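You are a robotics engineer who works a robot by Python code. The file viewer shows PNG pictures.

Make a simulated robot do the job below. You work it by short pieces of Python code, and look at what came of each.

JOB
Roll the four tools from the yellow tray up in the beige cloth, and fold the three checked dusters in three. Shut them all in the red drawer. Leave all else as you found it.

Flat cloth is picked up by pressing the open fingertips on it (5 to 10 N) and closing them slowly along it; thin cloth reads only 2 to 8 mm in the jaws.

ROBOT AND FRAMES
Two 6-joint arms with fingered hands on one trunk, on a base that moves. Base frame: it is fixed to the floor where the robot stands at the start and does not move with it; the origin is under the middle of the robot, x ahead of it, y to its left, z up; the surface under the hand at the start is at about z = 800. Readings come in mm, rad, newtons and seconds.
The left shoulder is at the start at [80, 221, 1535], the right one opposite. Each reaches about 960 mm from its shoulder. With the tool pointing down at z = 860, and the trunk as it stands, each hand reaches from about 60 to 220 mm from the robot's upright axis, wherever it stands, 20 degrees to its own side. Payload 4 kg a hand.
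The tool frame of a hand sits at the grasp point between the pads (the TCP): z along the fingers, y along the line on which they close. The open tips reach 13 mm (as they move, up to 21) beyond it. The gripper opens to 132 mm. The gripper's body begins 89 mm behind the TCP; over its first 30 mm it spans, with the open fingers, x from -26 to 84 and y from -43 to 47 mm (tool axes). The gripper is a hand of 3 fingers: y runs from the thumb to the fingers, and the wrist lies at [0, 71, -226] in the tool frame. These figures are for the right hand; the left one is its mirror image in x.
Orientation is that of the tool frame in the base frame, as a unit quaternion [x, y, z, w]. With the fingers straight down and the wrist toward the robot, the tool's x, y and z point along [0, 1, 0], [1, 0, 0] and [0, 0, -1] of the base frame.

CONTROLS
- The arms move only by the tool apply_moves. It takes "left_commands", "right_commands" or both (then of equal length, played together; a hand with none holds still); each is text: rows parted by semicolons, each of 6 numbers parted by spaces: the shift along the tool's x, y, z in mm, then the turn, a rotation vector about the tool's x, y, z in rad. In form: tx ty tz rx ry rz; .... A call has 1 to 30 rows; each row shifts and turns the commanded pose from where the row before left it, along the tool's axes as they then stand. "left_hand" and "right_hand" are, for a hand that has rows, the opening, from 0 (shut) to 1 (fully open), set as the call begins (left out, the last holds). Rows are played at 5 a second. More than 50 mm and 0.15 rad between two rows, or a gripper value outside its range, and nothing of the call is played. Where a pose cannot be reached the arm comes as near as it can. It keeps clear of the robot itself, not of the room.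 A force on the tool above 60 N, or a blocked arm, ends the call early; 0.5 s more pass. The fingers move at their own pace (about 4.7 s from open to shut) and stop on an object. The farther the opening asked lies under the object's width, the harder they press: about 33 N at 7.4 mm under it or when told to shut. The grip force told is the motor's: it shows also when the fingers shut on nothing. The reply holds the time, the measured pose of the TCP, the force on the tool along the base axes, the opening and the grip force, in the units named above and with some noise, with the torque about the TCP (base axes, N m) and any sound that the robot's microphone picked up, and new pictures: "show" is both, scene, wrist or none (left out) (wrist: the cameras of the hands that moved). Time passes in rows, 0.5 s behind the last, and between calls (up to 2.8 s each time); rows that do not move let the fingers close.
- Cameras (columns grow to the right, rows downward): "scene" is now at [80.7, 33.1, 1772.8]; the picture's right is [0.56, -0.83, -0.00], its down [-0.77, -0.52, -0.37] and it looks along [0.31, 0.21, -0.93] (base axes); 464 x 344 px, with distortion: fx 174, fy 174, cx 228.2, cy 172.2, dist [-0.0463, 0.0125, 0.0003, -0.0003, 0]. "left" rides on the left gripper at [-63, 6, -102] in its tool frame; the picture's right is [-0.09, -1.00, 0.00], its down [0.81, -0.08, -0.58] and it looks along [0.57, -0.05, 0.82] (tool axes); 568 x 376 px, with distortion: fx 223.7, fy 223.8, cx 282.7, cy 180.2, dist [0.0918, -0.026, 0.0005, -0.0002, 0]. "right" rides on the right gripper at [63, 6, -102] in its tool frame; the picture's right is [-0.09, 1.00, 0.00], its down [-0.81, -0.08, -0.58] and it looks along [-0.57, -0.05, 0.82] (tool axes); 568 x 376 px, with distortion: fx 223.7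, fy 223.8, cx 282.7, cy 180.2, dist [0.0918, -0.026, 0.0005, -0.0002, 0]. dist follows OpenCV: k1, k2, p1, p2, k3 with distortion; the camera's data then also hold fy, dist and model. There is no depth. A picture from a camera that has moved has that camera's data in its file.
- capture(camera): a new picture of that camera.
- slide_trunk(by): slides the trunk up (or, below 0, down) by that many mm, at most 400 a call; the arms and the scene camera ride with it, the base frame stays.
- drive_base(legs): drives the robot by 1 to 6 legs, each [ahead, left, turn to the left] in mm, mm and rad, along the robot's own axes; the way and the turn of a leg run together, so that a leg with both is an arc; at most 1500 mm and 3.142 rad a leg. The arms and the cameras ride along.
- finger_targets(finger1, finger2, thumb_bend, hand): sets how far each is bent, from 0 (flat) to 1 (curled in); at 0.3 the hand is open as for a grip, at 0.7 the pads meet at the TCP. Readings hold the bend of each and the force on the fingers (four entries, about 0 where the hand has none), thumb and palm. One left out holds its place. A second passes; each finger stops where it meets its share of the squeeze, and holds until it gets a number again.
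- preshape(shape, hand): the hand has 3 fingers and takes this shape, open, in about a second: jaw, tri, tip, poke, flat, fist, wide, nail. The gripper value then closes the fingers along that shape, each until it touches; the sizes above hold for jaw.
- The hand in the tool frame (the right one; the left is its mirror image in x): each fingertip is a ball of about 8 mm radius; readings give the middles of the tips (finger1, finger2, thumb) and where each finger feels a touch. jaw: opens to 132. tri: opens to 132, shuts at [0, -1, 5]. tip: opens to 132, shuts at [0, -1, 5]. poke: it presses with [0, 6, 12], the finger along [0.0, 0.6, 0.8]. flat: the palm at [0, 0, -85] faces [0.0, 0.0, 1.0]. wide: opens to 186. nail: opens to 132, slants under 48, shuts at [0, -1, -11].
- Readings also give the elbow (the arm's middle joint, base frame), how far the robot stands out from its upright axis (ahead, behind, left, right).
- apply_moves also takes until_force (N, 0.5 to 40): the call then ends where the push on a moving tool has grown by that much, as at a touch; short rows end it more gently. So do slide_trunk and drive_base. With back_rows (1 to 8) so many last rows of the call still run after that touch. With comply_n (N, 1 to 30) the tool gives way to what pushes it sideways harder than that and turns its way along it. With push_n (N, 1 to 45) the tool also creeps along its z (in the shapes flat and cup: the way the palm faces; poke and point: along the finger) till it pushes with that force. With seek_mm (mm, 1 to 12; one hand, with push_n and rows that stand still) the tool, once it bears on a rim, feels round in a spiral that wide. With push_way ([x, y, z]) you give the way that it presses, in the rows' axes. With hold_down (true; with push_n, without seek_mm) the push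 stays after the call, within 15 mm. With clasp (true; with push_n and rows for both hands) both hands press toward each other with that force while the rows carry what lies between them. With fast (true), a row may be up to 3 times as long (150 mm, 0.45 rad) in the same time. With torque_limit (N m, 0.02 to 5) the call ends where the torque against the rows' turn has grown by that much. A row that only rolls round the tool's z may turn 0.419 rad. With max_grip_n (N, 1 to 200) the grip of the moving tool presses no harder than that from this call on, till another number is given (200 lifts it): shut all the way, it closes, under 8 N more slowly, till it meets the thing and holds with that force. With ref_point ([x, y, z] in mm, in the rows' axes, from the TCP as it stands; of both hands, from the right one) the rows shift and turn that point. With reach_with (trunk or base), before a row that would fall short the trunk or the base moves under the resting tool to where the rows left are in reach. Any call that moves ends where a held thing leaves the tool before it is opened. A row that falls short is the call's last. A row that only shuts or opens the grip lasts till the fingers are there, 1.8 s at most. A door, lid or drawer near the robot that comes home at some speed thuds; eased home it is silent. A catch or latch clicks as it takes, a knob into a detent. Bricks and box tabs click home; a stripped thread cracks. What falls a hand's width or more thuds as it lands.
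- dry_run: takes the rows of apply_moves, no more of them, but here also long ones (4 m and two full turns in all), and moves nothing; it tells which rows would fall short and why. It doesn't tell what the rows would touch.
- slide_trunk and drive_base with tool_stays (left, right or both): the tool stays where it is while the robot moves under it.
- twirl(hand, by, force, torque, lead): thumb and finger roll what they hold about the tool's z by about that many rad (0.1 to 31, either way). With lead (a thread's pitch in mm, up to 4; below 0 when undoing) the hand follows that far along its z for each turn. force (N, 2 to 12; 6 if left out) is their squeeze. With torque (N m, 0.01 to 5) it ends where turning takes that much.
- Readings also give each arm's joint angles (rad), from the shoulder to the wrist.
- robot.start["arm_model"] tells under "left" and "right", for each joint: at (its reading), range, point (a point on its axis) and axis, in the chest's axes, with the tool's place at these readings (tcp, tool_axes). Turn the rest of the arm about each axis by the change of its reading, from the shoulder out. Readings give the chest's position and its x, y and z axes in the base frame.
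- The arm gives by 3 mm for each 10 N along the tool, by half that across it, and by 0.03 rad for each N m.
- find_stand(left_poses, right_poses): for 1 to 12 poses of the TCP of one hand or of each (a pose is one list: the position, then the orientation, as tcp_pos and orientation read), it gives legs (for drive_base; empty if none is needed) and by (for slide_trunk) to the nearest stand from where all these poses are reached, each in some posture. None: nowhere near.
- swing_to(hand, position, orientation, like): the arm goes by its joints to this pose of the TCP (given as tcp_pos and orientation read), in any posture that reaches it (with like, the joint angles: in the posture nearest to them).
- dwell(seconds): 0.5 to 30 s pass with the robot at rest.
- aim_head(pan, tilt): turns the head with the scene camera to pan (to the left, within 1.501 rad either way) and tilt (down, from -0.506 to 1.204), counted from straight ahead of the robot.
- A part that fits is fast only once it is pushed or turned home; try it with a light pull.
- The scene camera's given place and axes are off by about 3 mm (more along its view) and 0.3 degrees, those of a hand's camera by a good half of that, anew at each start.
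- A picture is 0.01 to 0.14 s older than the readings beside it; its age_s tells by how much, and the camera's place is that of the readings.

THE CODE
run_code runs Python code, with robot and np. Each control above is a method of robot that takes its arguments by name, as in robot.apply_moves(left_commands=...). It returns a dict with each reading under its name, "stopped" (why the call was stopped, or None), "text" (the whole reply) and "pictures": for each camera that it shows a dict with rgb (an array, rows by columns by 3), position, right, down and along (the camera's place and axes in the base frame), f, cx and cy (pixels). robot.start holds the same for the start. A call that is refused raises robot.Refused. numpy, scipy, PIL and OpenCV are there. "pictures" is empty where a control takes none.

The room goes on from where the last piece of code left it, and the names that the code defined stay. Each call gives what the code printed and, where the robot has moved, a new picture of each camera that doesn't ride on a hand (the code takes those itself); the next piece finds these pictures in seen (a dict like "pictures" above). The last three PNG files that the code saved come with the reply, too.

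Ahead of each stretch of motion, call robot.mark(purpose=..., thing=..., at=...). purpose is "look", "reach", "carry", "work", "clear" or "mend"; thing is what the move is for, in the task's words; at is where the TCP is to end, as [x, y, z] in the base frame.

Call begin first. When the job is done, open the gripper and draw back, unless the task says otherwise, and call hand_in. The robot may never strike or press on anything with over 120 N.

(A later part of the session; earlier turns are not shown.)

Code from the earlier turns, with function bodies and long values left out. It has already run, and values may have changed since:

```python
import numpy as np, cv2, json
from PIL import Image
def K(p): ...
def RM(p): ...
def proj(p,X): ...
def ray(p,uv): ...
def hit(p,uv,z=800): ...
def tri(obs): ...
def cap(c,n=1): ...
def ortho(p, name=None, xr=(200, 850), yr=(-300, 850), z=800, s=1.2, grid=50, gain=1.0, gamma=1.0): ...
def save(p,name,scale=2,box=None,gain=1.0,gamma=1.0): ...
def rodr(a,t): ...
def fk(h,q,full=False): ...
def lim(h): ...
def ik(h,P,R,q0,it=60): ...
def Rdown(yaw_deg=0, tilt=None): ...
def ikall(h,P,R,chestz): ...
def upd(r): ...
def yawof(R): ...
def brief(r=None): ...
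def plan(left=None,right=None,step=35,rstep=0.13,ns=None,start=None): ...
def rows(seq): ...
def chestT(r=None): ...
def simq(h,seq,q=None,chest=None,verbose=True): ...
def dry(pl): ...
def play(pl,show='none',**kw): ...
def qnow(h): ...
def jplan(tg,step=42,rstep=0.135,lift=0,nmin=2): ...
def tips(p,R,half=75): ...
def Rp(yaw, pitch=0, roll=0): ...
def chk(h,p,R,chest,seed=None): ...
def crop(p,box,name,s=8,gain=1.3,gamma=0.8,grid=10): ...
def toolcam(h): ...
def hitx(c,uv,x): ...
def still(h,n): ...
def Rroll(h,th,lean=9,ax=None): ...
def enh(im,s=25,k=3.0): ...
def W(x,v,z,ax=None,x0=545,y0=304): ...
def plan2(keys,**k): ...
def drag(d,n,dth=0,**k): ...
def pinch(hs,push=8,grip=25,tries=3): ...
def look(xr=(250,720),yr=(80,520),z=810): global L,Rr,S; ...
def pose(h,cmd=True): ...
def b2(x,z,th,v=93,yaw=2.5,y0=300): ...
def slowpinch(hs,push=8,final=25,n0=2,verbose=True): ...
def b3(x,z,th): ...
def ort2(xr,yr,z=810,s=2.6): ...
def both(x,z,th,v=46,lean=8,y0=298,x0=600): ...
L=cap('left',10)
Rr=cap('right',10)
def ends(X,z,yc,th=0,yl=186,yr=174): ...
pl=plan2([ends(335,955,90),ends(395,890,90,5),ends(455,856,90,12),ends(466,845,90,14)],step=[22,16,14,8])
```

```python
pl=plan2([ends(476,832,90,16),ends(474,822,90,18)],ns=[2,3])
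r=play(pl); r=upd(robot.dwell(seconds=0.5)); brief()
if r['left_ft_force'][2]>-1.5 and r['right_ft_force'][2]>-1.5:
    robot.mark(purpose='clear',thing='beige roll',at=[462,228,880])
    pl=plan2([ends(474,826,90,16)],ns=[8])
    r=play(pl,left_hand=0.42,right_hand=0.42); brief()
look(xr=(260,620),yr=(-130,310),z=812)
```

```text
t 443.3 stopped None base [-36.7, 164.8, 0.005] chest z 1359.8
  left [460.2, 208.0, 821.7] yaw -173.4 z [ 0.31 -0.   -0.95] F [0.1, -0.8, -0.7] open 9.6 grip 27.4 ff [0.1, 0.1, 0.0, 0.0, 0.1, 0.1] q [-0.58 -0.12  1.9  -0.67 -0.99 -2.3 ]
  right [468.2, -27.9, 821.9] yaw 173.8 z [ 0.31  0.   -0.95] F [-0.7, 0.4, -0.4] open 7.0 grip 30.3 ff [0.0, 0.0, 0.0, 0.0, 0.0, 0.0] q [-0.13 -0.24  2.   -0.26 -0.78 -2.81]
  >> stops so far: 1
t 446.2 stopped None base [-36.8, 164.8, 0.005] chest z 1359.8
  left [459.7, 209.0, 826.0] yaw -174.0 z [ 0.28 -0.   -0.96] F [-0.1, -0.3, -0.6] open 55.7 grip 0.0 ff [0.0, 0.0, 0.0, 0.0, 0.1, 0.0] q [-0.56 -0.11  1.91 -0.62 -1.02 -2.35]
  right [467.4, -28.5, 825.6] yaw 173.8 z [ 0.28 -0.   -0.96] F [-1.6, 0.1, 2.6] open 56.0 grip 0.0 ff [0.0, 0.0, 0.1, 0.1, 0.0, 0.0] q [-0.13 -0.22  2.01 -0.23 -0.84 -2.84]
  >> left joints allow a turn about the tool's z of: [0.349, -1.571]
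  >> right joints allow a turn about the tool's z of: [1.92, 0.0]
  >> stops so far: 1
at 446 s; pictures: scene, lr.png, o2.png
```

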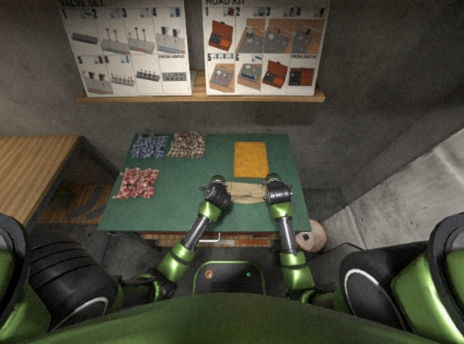

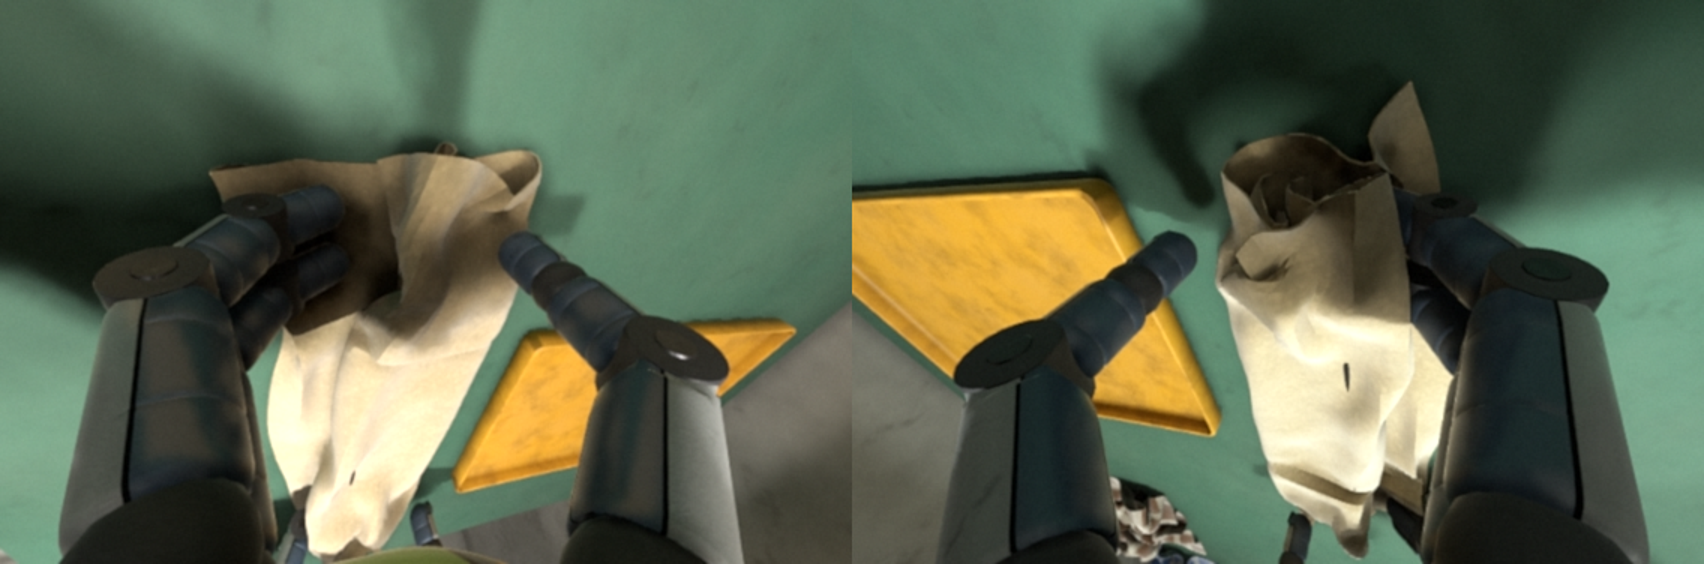

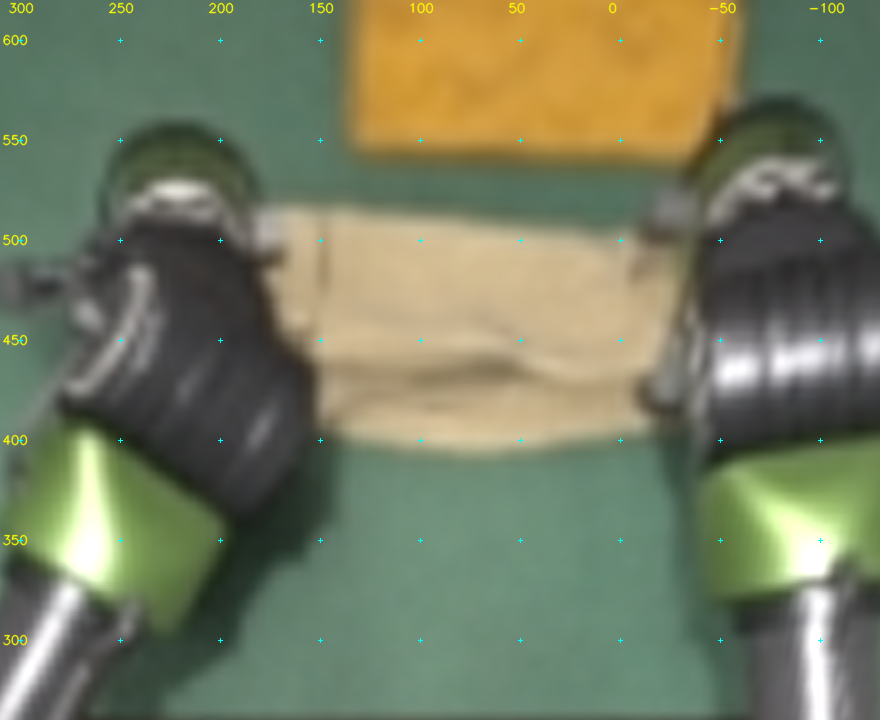

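```python
robot.mark(purpose='clear',thing='beige roll',at=[470,200,900])
pl=plan(left=[([457,214,845],Rp(186,12)),([470,205,900],Rp(186,5))],right=[([458,-36,845],Rp(174,12)),([470,-20,900],Rp(174,5))],step=[10,25])
for h in pl: simq(h,pl[h])
r=play(pl,left_hand=0.5,right_hand=0.5); brief()
look(xr=(260,620),yr=(-130,310),z=812)
ort2((370,560),(-90,270),z=815,s=2.8)
```

```text
left rows 6 worst err 0.0 min margin 0.40 end q [-0.5   0.08  1.99 -0.41 -1.39 -2.6 ]
right rows 6 worst err 0.0 min margin 0.08 end q [-0.14 -0.03  2.11 -0.17 -1.32 -2.92]
t 448.0 stopped None base [-36.7, 164.8, 0.005] chest z 1359.7
  left [470.0, 204.7, 899.7] yaw -173.7 z [ 0.08 -0.   -1.  ] F [-0.1, -0.1, -0.5] open 65.8 grip 0.1 ff [0.1, 0.0, 0.1, 0.0, 0.0, 0.1] q [-0.5   0.08  2.   -0.42 -1.4  -2.6 ]
  right [468.7, -19.9, 900.1] yaw 174.0 z [ 0.09  0.   -1.  ] F [-0.1, -0.4, 0.1] open 66.1 grip 0.2 ff [0.1, 0.0, 0.0, 0.0, 0.0, 0.1] q [-0.14 -0.04  2.13 -0.17 -1.31 -2.92]
  >> left joints allow a turn about the tool's z of: [0.349, -1.047]
  >> right joints allow a turn about the tool's z of: [1.396, 0.0]
  >> stops so far: 1
at 448 s; pictures: scene, lr.png, o2.png, o.png
```

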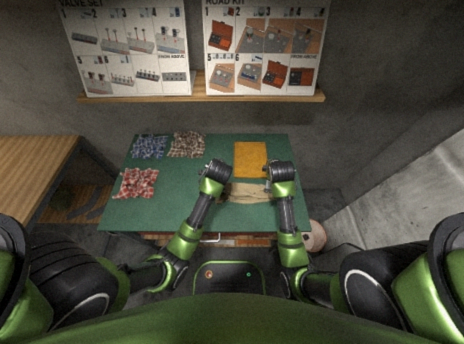

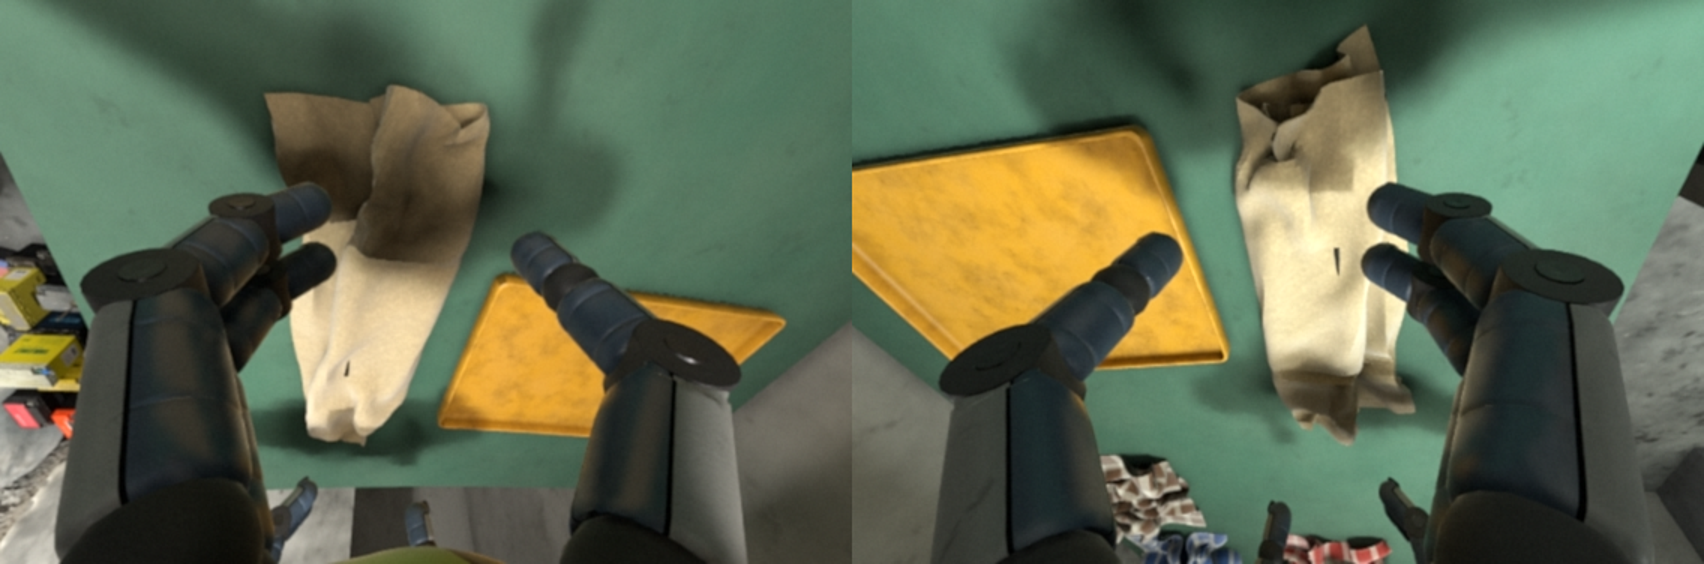

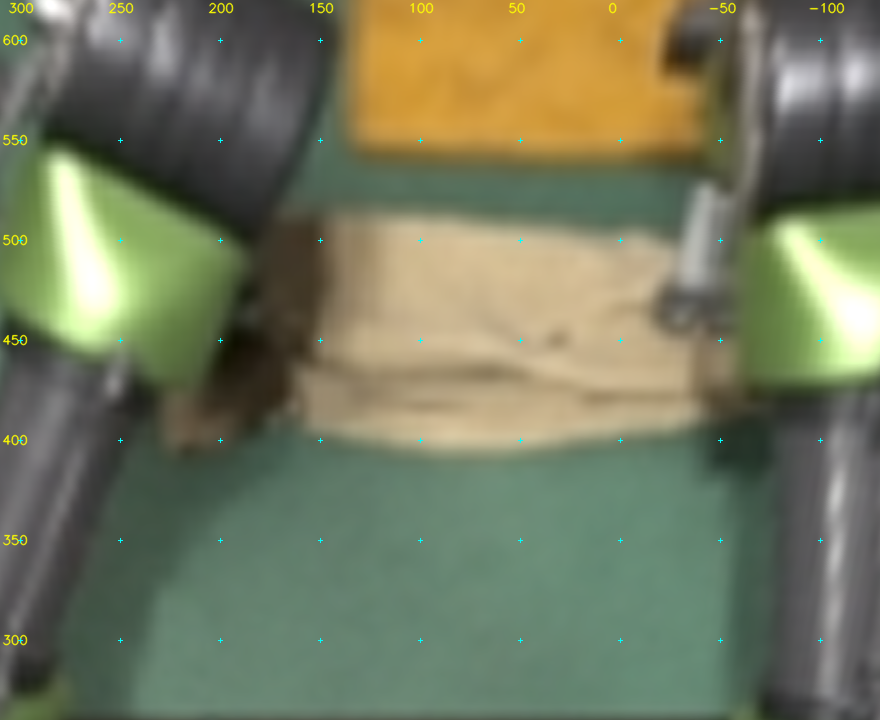

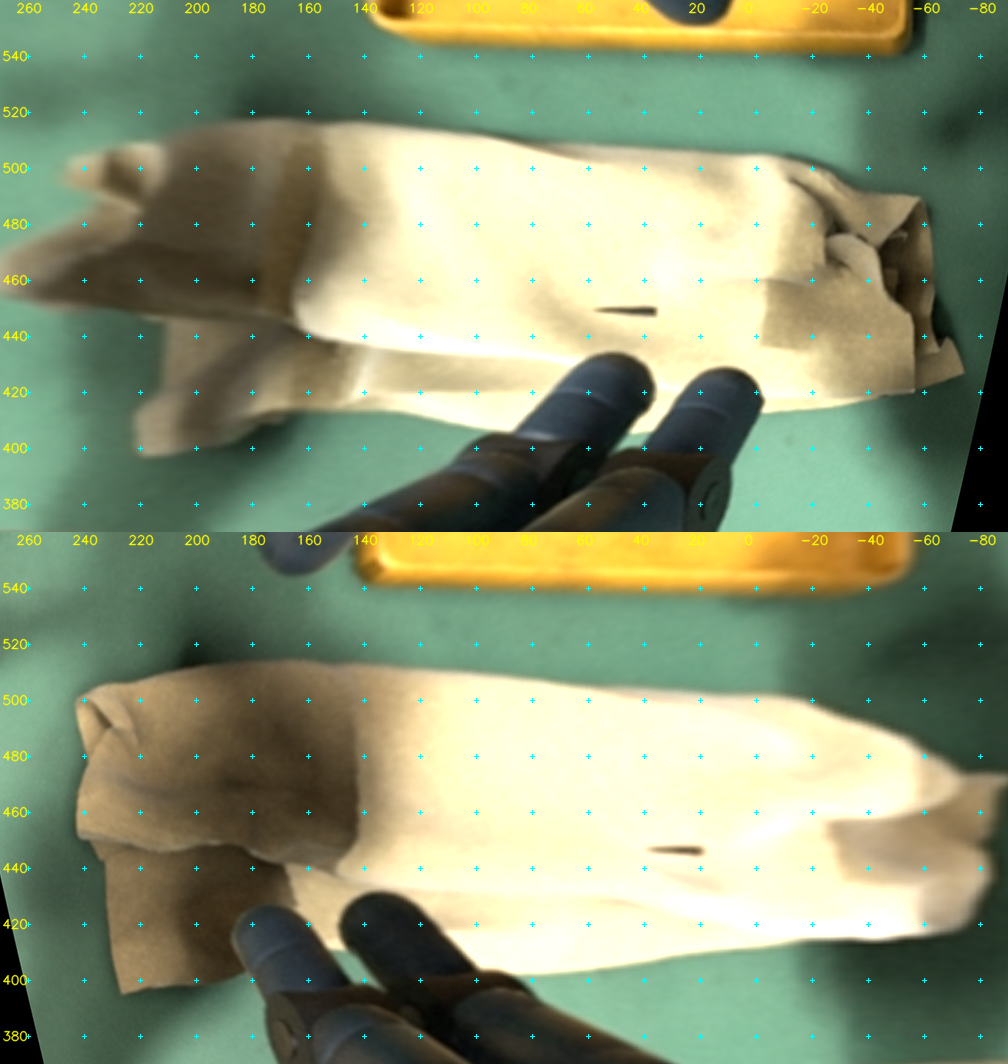

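```python
robot.mark(purpose='reach',thing='top of the beige roll',at=[503,164,832])
RL=Rp(186,6); RR=Rp(178,6)
pl=plan(left=[([504,164,862],RL),([504,164,842],RL)],right=[([498,14,862],RR),([498,14,842],RR)],ns=[6,3])
for h in pl: simq(h,pl[h])
r=play(pl,left_hand=0.14,right_hand=0.14,max_grip_n=200); brief()
r=play(still(['left','right'],6),push_n=4); brief()
look(xr=(260,620),yr=(-130,310),z=812)
```

```text
left rows 9 worst err 0.2 min margin 0.40 end q [-0.55  0.15  1.72 -0.48 -1.22 -2.47]
right rows 9 worst err 0.1 min margin 0.08 end q [-0.21 -0.01  1.91 -0.19 -1.12 -2.89]
t 450.3 stopped None base [-36.7, 164.8, 0.005] chest z 1359.8
  left [504.4, 164.4, 842.1] yaw -174.1 z [ 0.1   0.   -0.99] F [-0.4, -0.1, 0.2] open 18.8 grip 0.2 ff [0.0, 0.1, 0.0, 0.0, 0.1, 0.1] q [-0.55  0.15  1.72 -0.48 -1.22 -2.47]
  right [498.7, 13.6, 842.1] yaw 177.9 z [ 0.1   0.01 -1.  ] F [0.2, 0.2, 0.5] open 18.3 grip 0.0 ff [0.0, 0.0, 0.0, 0.0, 0.0, 0.0] q [-0.2  -0.01  1.92 -0.18 -1.13 -2.89]
  >> left joints allow a turn about the tool's z of: [0.349, -1.396]
  >> right joints allow a turn about the tool's z of: [1.571, 0.0]
  >> stops so far: 1
t 452.1 stopped None base [-36.8, 164.8, 0.005] chest z 1359.8
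  left [504.8, 164.3, 832.8] yaw -174.1 z [ 0.1   0.   -0.99] F [-0.1, -0.1, 0.2] open 18.8 grip 0.1 ff [0.1, 0.0, 0.0, 0.1, 0.0, 0.0] q [-0.55  0.14  1.7  -0.48 -1.2  -2.46]
  right [499.3, 14.1, 833.8] yaw 177.8 z [ 0.1   0.01 -0.99] F [-0.6, -0.1, 0.2] open 18.3 grip 0.0 ff [0.0, 0.0, 0.1, 0.0, 0.0, 0.0] q [-0.2  -0.01  1.9  -0.18 -1.1  -2.88]
  >> left joints allow a turn about the tool's z of: [0.349, -1.396]
  >> right joints allow a turn about the tool's z of: [1.571, 0.0]
  >> stops so far: 1
at 452 s; pictures: scene, lr.png, o2.png
```

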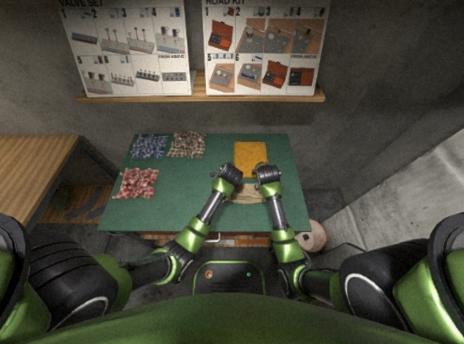

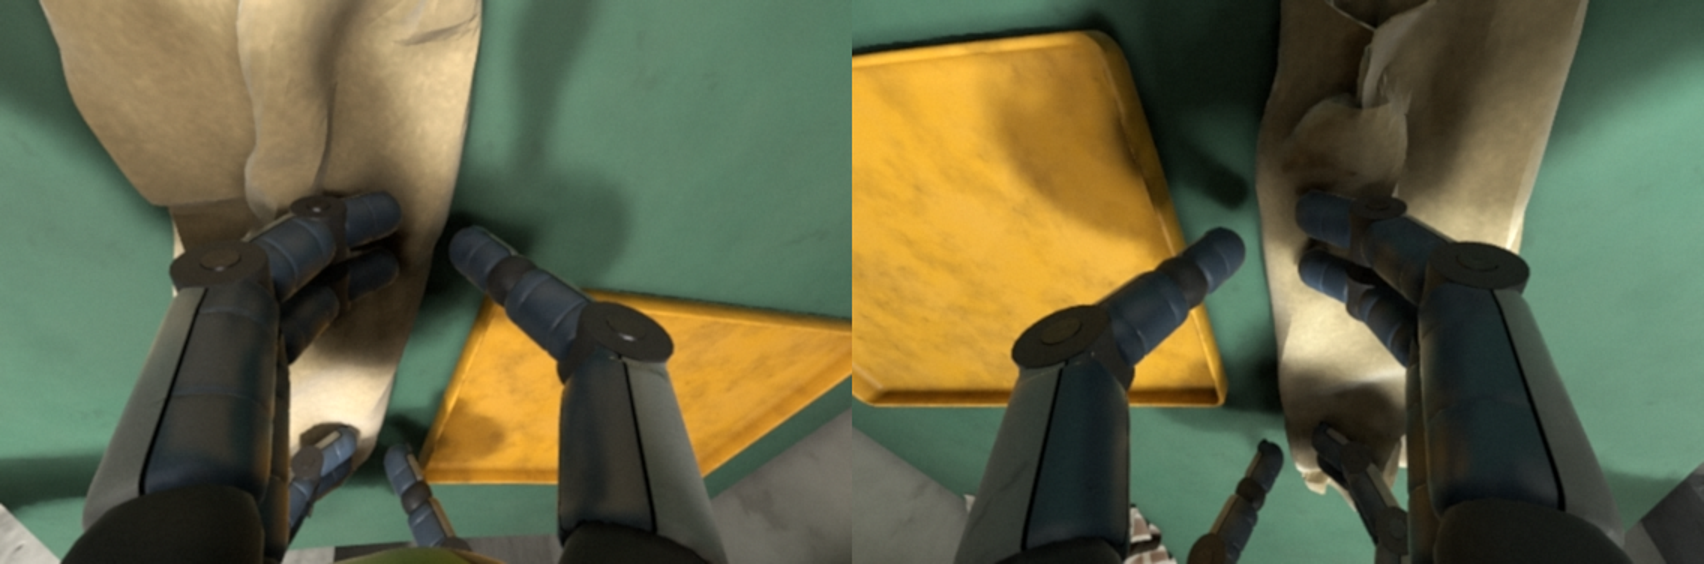

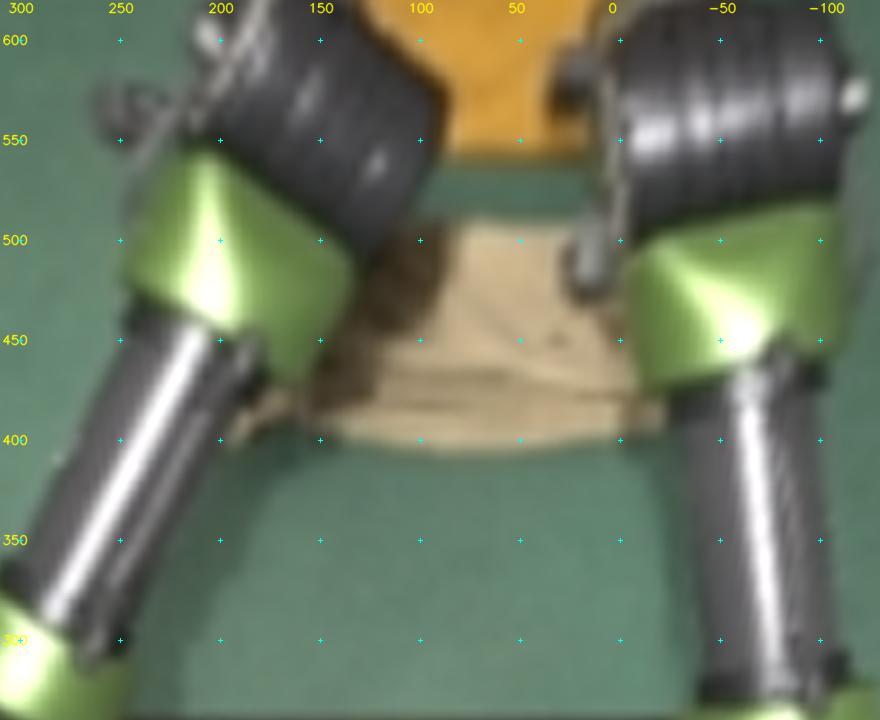

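```python
r=play(still(['left','right'],12),push_n=4); brief()
print(r['left_touch'] if 'left_touch' in r else None, r.get('right_touch'))
L=cap('left',3); Rr=cap('right',3)
Image.fromarray(np.hstack([np.clip(L['rgb']*1.3,0,255),np.clip(Rr['rgb']*1.3,0,255)]).astype(np.uint8)).resize((1704,564),Image.BICUBIC).save('lr.png')
```

```text
t 454.9 stopped None base [-36.7, 164.8, 0.005] chest z 1359.7
  left [505.1, 164.0, 830.3] yaw -174.2 z [ 0.1  -0.   -0.99] F [-1.8, 0.6, 3.9] open 18.6 grip 0.0 ff [0.0, 0.2, 0.1, 0.1, 0.0, 0.0] q [-0.55  0.15  1.69 -0.48 -1.19 -2.46]
  right [499.2, 13.9, 832.3] yaw 177.8 z [ 0.1   0.01 -0.99] F [-0.2, 0.1, 3.3] open 18.6 grip 0.2 ff [0.1, 0.1, 0.1, 0.1, 0.1, 0.0] q [-0.2  -0.01  1.89 -0.18 -1.1  -2.88]
  >> left joints allow a turn about the tool's z of: [0.349, -1.396]
  >> right joints allow a turn about the tool's z of: [1.571, 0.0]
  >> stops so far: 1
None None
at 459 s; pictures: scene, lr.png
```

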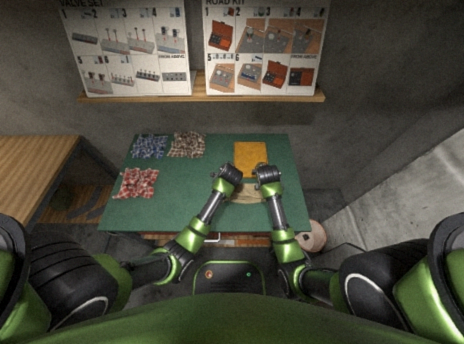

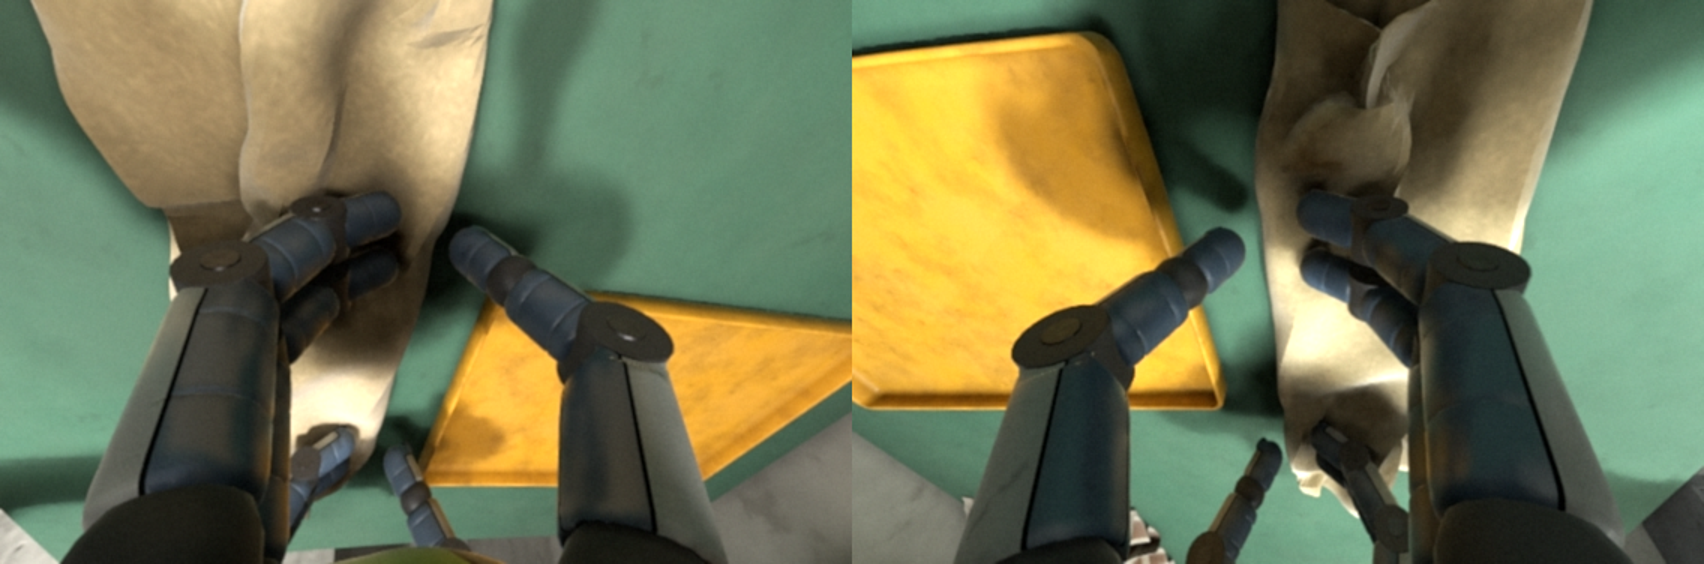

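```python
robot.mark(purpose='work',thing='beige roll: roll it up',at=[455,164,832])
r=drag(50,9,push_n=4); brief()
look(xr=(260,620),yr=(-130,310),z=812)
```

```text
t 461.2 stopped None base [-36.7, 164.8, 0.005] chest z 1359.9
  left [457.8, 162.5, 827.8] yaw -174.1 z [ 0.1  -0.01 -0.99] F [3.7, 0.5, 11.1] open 18.0 grip 0.0 ff [0.1, 3.5, 0.1, 0.0, 0.0, 0.0] q [-0.61  0.04  1.81 -0.52 -1.23 -2.4 ]
  right [451.1, 13.1, 826.6] yaw 177.9 z [ 0.1   0.01 -0.99] F [1.9, -1.3, 6.5] open 17.7 grip 0.0 ff [0.0, 0.1, 0.1, 0.1, 0.2, 0.0] q [-0.23 -0.14  2.   -0.21 -1.08 -2.85]
  >> left joints allow a turn about the tool's z of: [0.349, -1.222]
  >> right joints allow a turn about the tool's z of: [1.571, 0.0]
  >> stops so far: 1
at 462 s; pictures: scene, lr.png, o2.png
```

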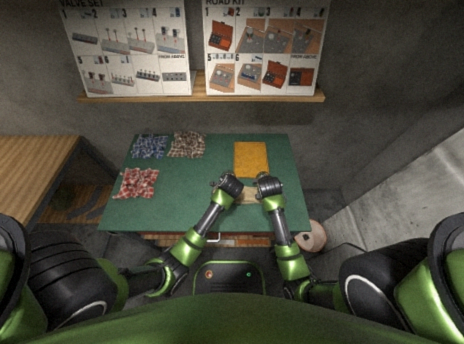

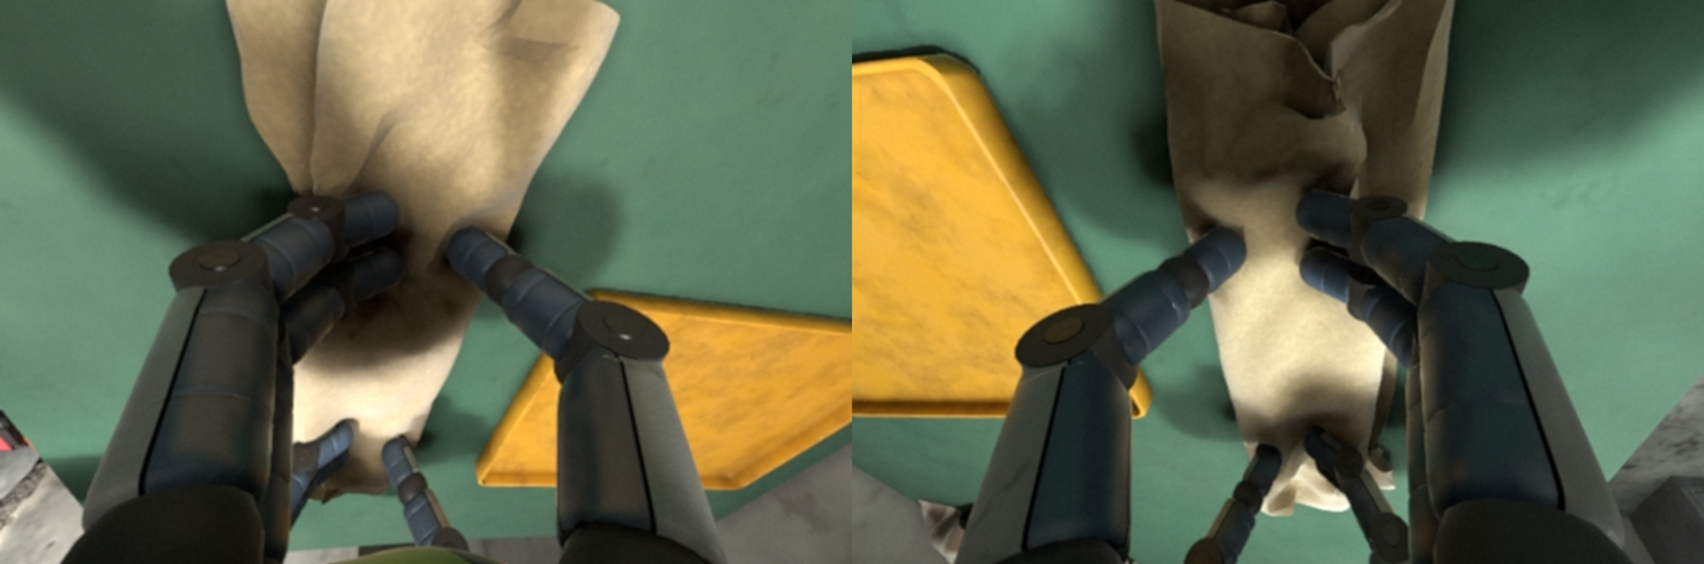

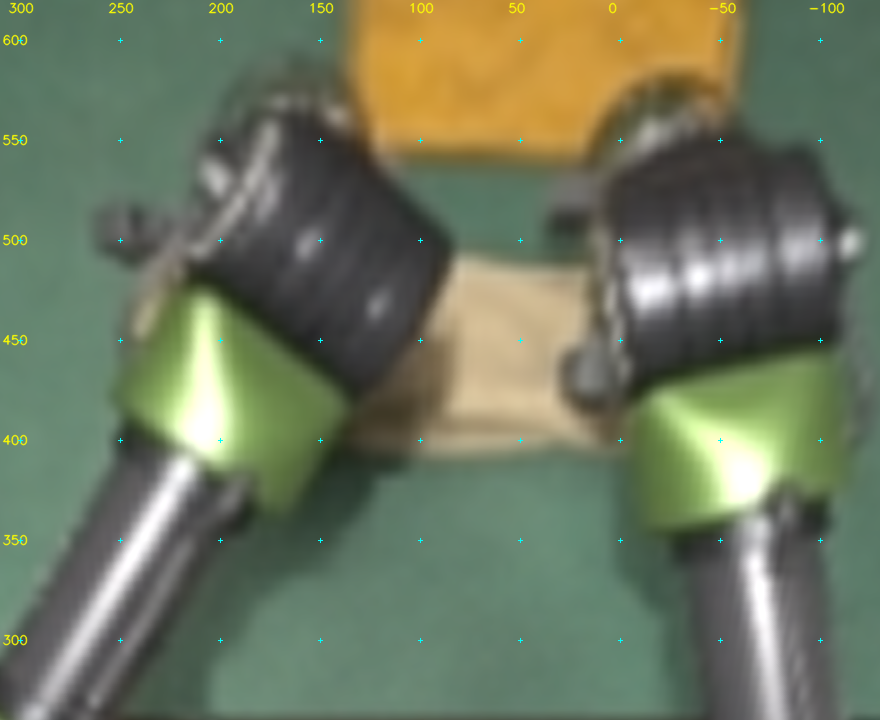

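```python
def stroke(d,n,dz=(0,0),**k):
    ks={}
    for i,h in enumerate(('left','right')):
        p,R=pose(h); ks[h]=[(p+np.array([-d,0,dz[i]]),R)]
    return play(plan(left=ks['left'],right=ks['right'],ns=[n]),**k)
r=stroke(50,10,dz=(3,2),push_n=4); brief()
look(xr=(260,620),yr=(-130,310),z=812)
```

```text
t 464.3 stopped None base [-36.8, 164.8, 0.005] chest z 1359.6
  left [405.9, 162.8, 833.6] yaw -174.0 z [ 0.1   0.   -0.99] F [-0.3, -0.2, -0.3] open 17.7 grip 0.0 ff [0.1, 0.0, 0.0, 0.1, 0.0, 0.0] q [-0.7  -0.06  1.94 -0.56 -1.3  -2.34]
  right [401.2, 13.4, 822.6] yaw 177.9 z [ 0.1   0.01 -0.99] F [0.3, 0.0, 3.8] open 19.4 grip 0.0 ff [0.1, 0.0, 0.0, 0.0, 0.0, 0.0] q [-0.27 -0.28  2.11 -0.24 -1.06 -2.8 ]
  >> left joints allow a turn about the tool's z of: [0.524, -1.047]
  >> right joints allow a turn about the tool's z of: [1.047, 0.0]
  >> stops so far: 1
at 465 s; pictures: scene, lr.png, o2.png
```

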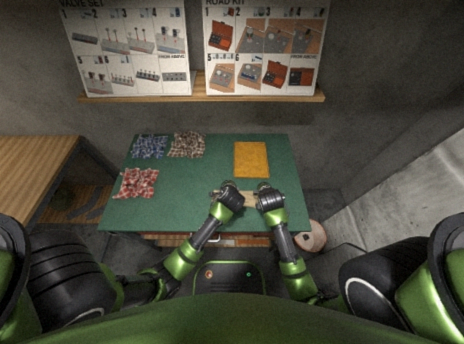

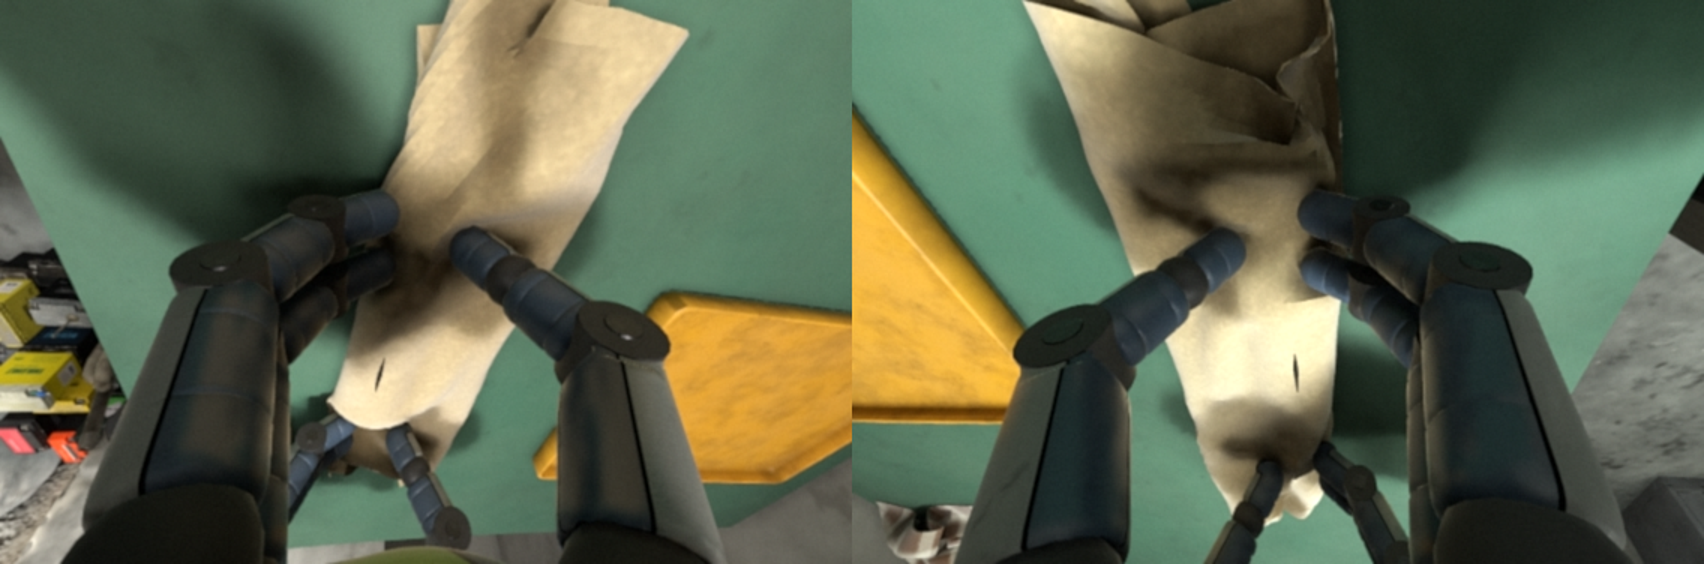

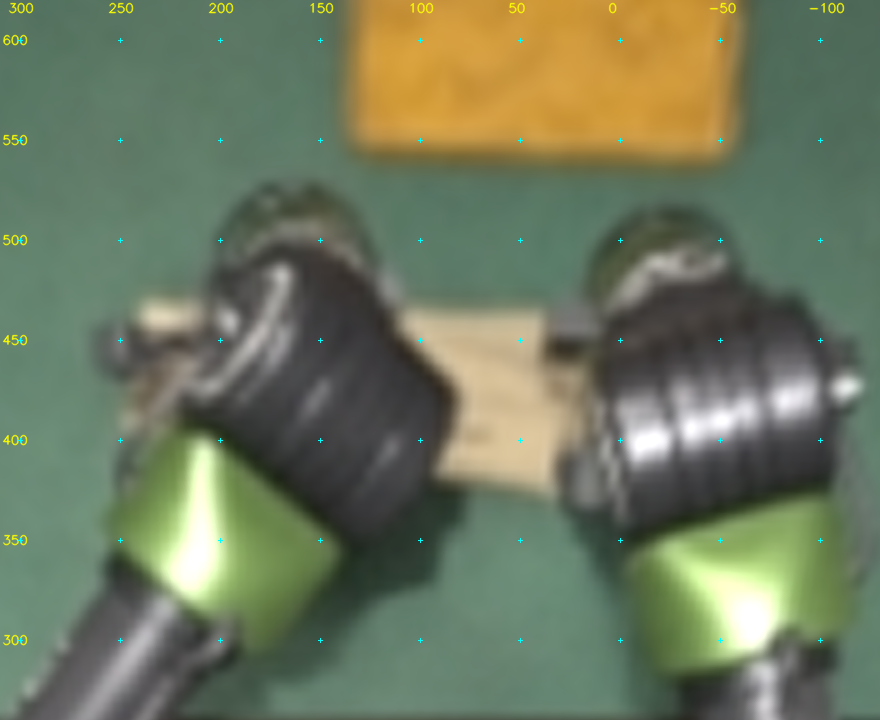

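```python
RL=Rp(186,-5); RR=Rp(178,-5)
pl=plan(left=[([400,162,829],RL)],right=[([399,13,825],RR)],ns=[2])
r=play(pl); 
r=play(still(['left','right'],3),push_n=4); brief()
r=stroke(30,6,dz=(0,0),push_n=4); brief()
robot.mark(purpose='clear',thing='beige roll',at=[400,225,920])
pl=plan(left=[([374,165,855],RL),([400,225,920],Rp(186,0))],right=[([373,10,855],RR),([400,-30,920],Rp(174,0))],step=[15,30])
for h in pl: simq(h,pl[h])
r=play(pl,left_hand=0.5,right_hand=0.5); brief()
look(xr=(260,620),yr=(-130,310),z=812)
ort2((320,510),(-90,270),z=815,s=2.8)
```

```text
t 467.9 stopped None base [-36.8, 164.8, 0.005] chest z 1359.8
  left [400.1, 161.8, 824.8] yaw -174.0 z [-0.08  0.   -1.  ] F [-0.7, 0.4, 1.5] open 17.4 grip 0.1 ff [0.0, 0.1, 0.0, 0.0, 0.0, 0.1] q [-0.64  0.02  1.87 -0.42 -1.43 -2.44]
  right [397.9, 12.4, 823.2] yaw 177.8 z [-0.08 -0.   -1.  ] F [-0.4, 0.4, 3.5] open 19.1 grip 0.0 ff [0.0, 0.0, 0.1, 0.0, 0.0, 0.0] q [-0.24 -0.17  2.06 -0.17 -1.3  -2.87]
  >> left joints allow a turn about the tool's z of: [0.524, -1.047]
  >> right joints allow a turn about the tool's z of: [1.396, 0.0]
  >> stops so far: 1
t 469.7 stopped None base [-36.8, 164.8, 0.005] chest z 1359.7
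  left [369.8, 162.6, 821.7] yaw -174.0 z [-0.08  0.   -1.  ] F [0.7, 0.1, 0.7] open 18.8 grip 0.1 ff [0.0, 0.1, 0.0, 0.0, 0.1, 0.1] q [-0.7  -0.05  1.93 -0.44 -1.44 -2.39]
  right [368.6, 12.7, 821.5] yaw 177.8 z [-0.08 -0.   -1.  ] F [0.7, -0.2, 0.4] open 18.8 grip 0.2 ff [0.0, 0.1, 0.0, 0.0, 0.1, 0.0] q [-0.27 -0.24  2.12 -0.19 -1.29 -2.84]
  >> left joints allow a turn about the tool's z of: [0.524, -0.873]
  >> right joints allow a turn about the tool's z of: [1.222, 0.0]
  >> stops so far: 1
left rows 7 worst err 0.2 min margin 0.36 end q [-0.52 -0.03  2.19 -0.38 -1.57 -2.64]
right rows 7 worst err 0.2 min margin 0.05 end q [-0.13 -0.13  2.31 -0.15 -1.49 -2.95]
t 471.9 stopped None base [-36.7, 164.8, 0.005] chest z 1359.8
  left [399.6, 224.7, 919.7] yaw -174.1 z [-0.01 -0.01 -1.  ] F [-0.4, 0.0, -0.5] open 66.7 grip 0.1 ff [0.0, 0.1, 0.0, 0.0, 0.0, 0.0] q [-0.52 -0.03  2.2  -0.38 -1.58 -2.64]
  right [399.6, -30.3, 920.2] yaw 173.8 z [-0. -0. -1.] F [-0.4, 0.0, 0.2] open 65.5 grip 0.0 ff [0.0, 0.1, 0.0, 0.0, 0.0, 0.0] q [-0.13 -0.14  2.32 -0.15 -1.49 -2.95]
  >> left joints allow a turn about the tool's z of: [0.349, -0.873]
  >> right joints allow a turn about the tool's z of: [1.047, 0.0]
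  >> stops so far: 1
at 472 s; pictures: scene, lr.png, o2.png, o.png
```

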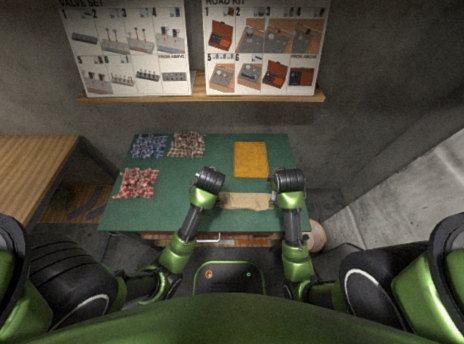

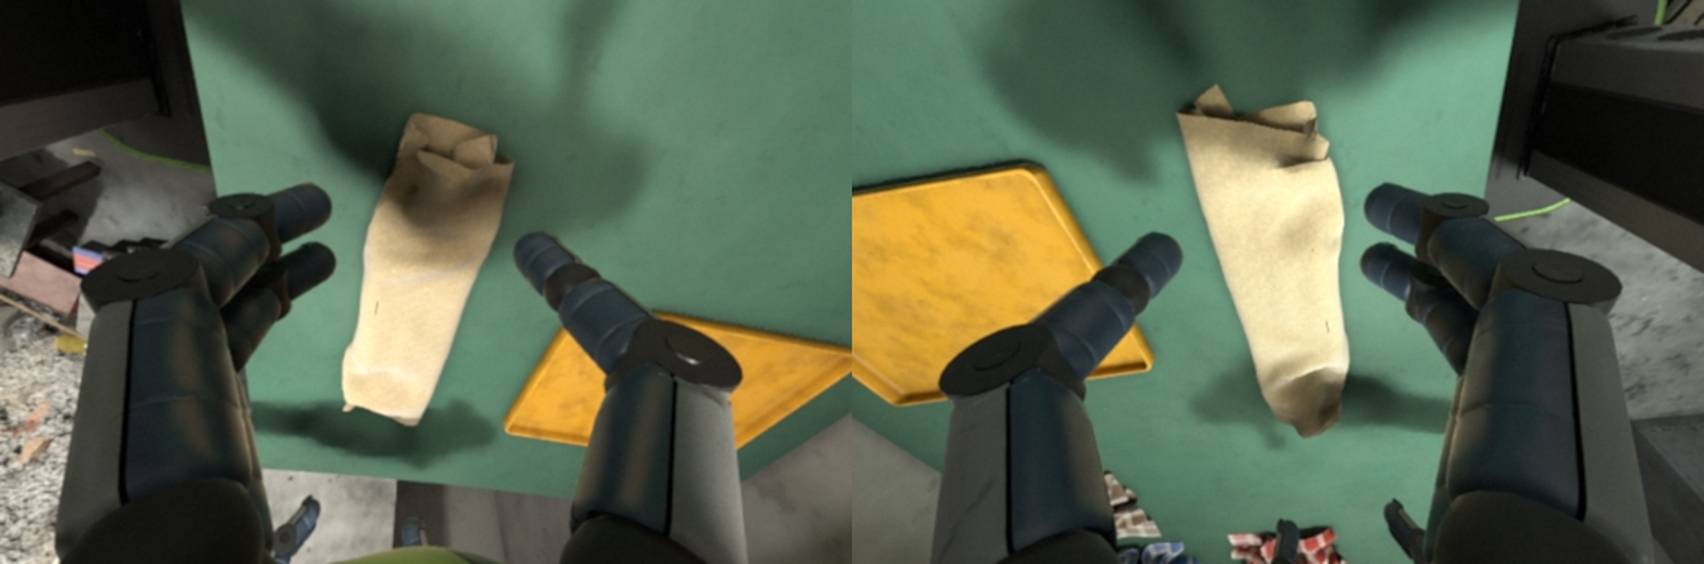

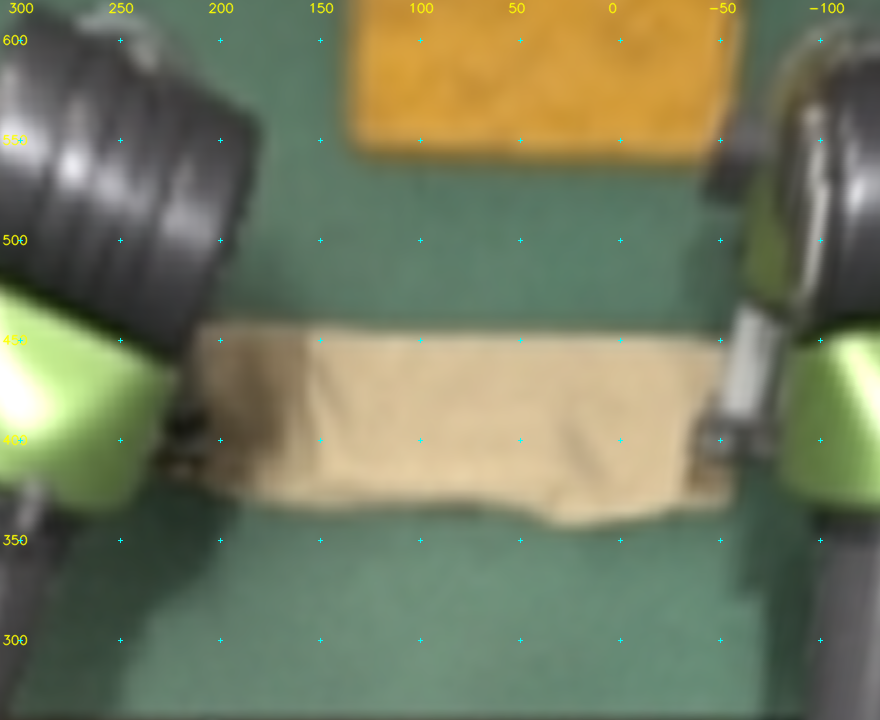

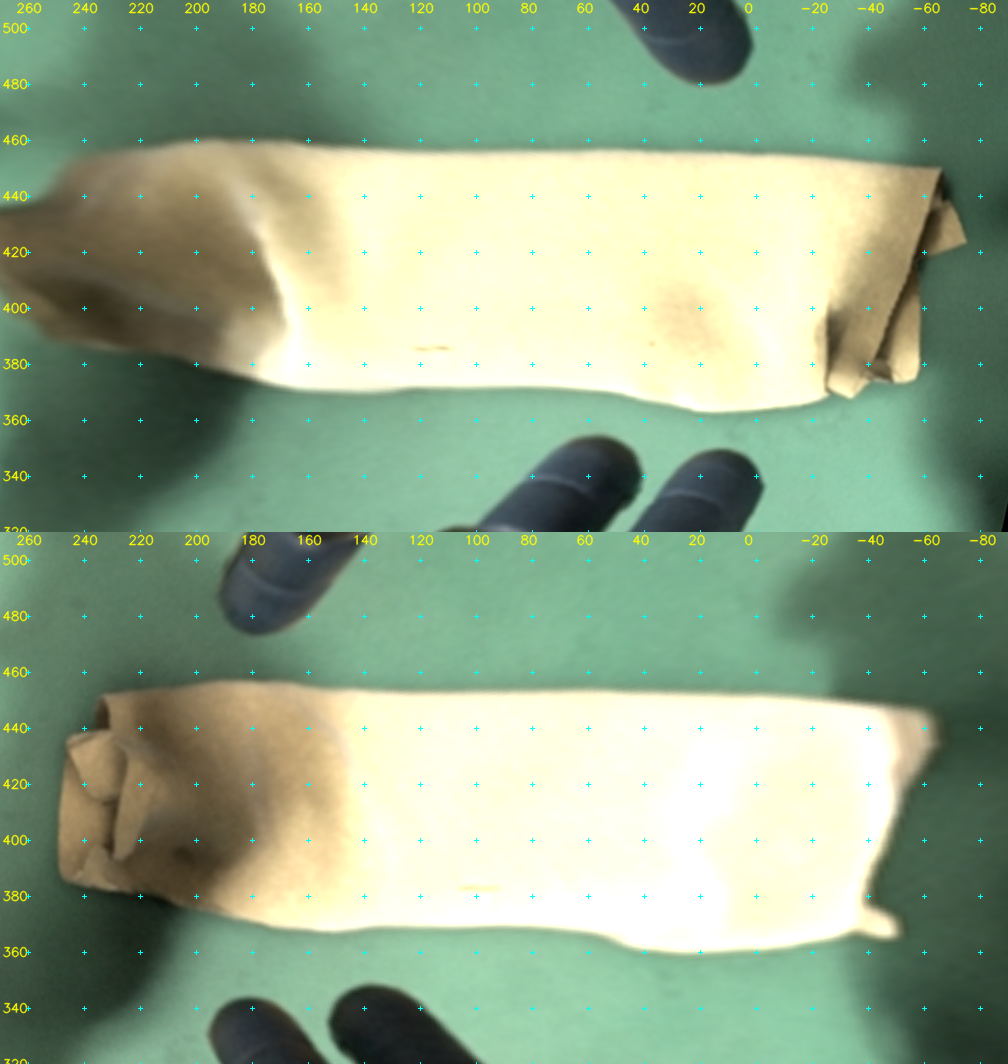

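```python
SA=cap('scene',24)
crop(SA,(90,215,320,285),'a.png',s=6,gain=1.6,gamma=0.75,grid=10)
ortho(SA,'o.png',xr=(380,900),yr=(280,800),z=803,s=2.2,grid=50,gain=1.3,gamma=0.9)
print(SA['position'])
print(robot.start['text'][:1500])
```

```text
[  64.3  162.3 1609.5]
clock: 0.0
left_tcp_pos: [477.4, 222.0, 835.9]
left_orientation: [0.706, 0.708, -0.001, 0.001]
left_ft_force: [0.0, 0.0, 0.0]
left_wrist_torque: [0.0, 0.0, 0.0]
left_opening: 131.9
left_grasp_force: 0.0
left_shape: jaw
left_bend: [0.3, 0.3, 0.3]
left_finger forces: [0.0, 0.0, 0.0, 0.1, 0.1, 0.1]
left_fingertips: [[-11.9, 74.6, 4.4], [11.7, 73.9, 4.8], [-0.4, -75.1, 4.3]]
left_joint angles: [0.002, 0.295, 0.0, 1.018, 0.002, -2.007, 0.0]
left_elbow: [225.0, 221.0, 1187.0]
right_tcp_pos: [336.7, 48.4, 836.0]
right_orientation: [0.707, 0.707, 0.0, -0.001]
right_ft_force: [0.0, 0.0, 0.0]
right_wrist_torque: [0.0, 0.0, 0.0]
right_opening: 131.9
right_grasp_force: 0.0
right_shape: jaw
right_bend: [0.3, 0.3, 0.3]
right_finger forces: [0.0, 0.0, 0.0, 0.0, 0.0, 0.0]
right_fingertips: [[11.4, 74.6, 4.1], [-11.5, 74.0, 4.9], [0.0, -75.2, 4.3]]
right_joint angles: [-0.689, 0.154, 0.0, 1.208, 0.449, -1.902, 0.719]
right_elbow: [153.0, -160.0, 1170.0]
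trunk travel left (down, up): [-788.0, 52.0]
robot x, y, heading: [2.8, 4.0, 0.001]
stands out: [600.0, 290.0, 290.0, 320.0]
chest position: [3.3, 0.9, 1535.1]
chest axes: [[1.0, 0.0, -0.0022], [0.0, 1.0, -0.0006], [0.0022, 0.0006, 1.0]]
head pan, tilt: [0.6, 1.189]
at 472 s; pictures: a.png, o.png
```

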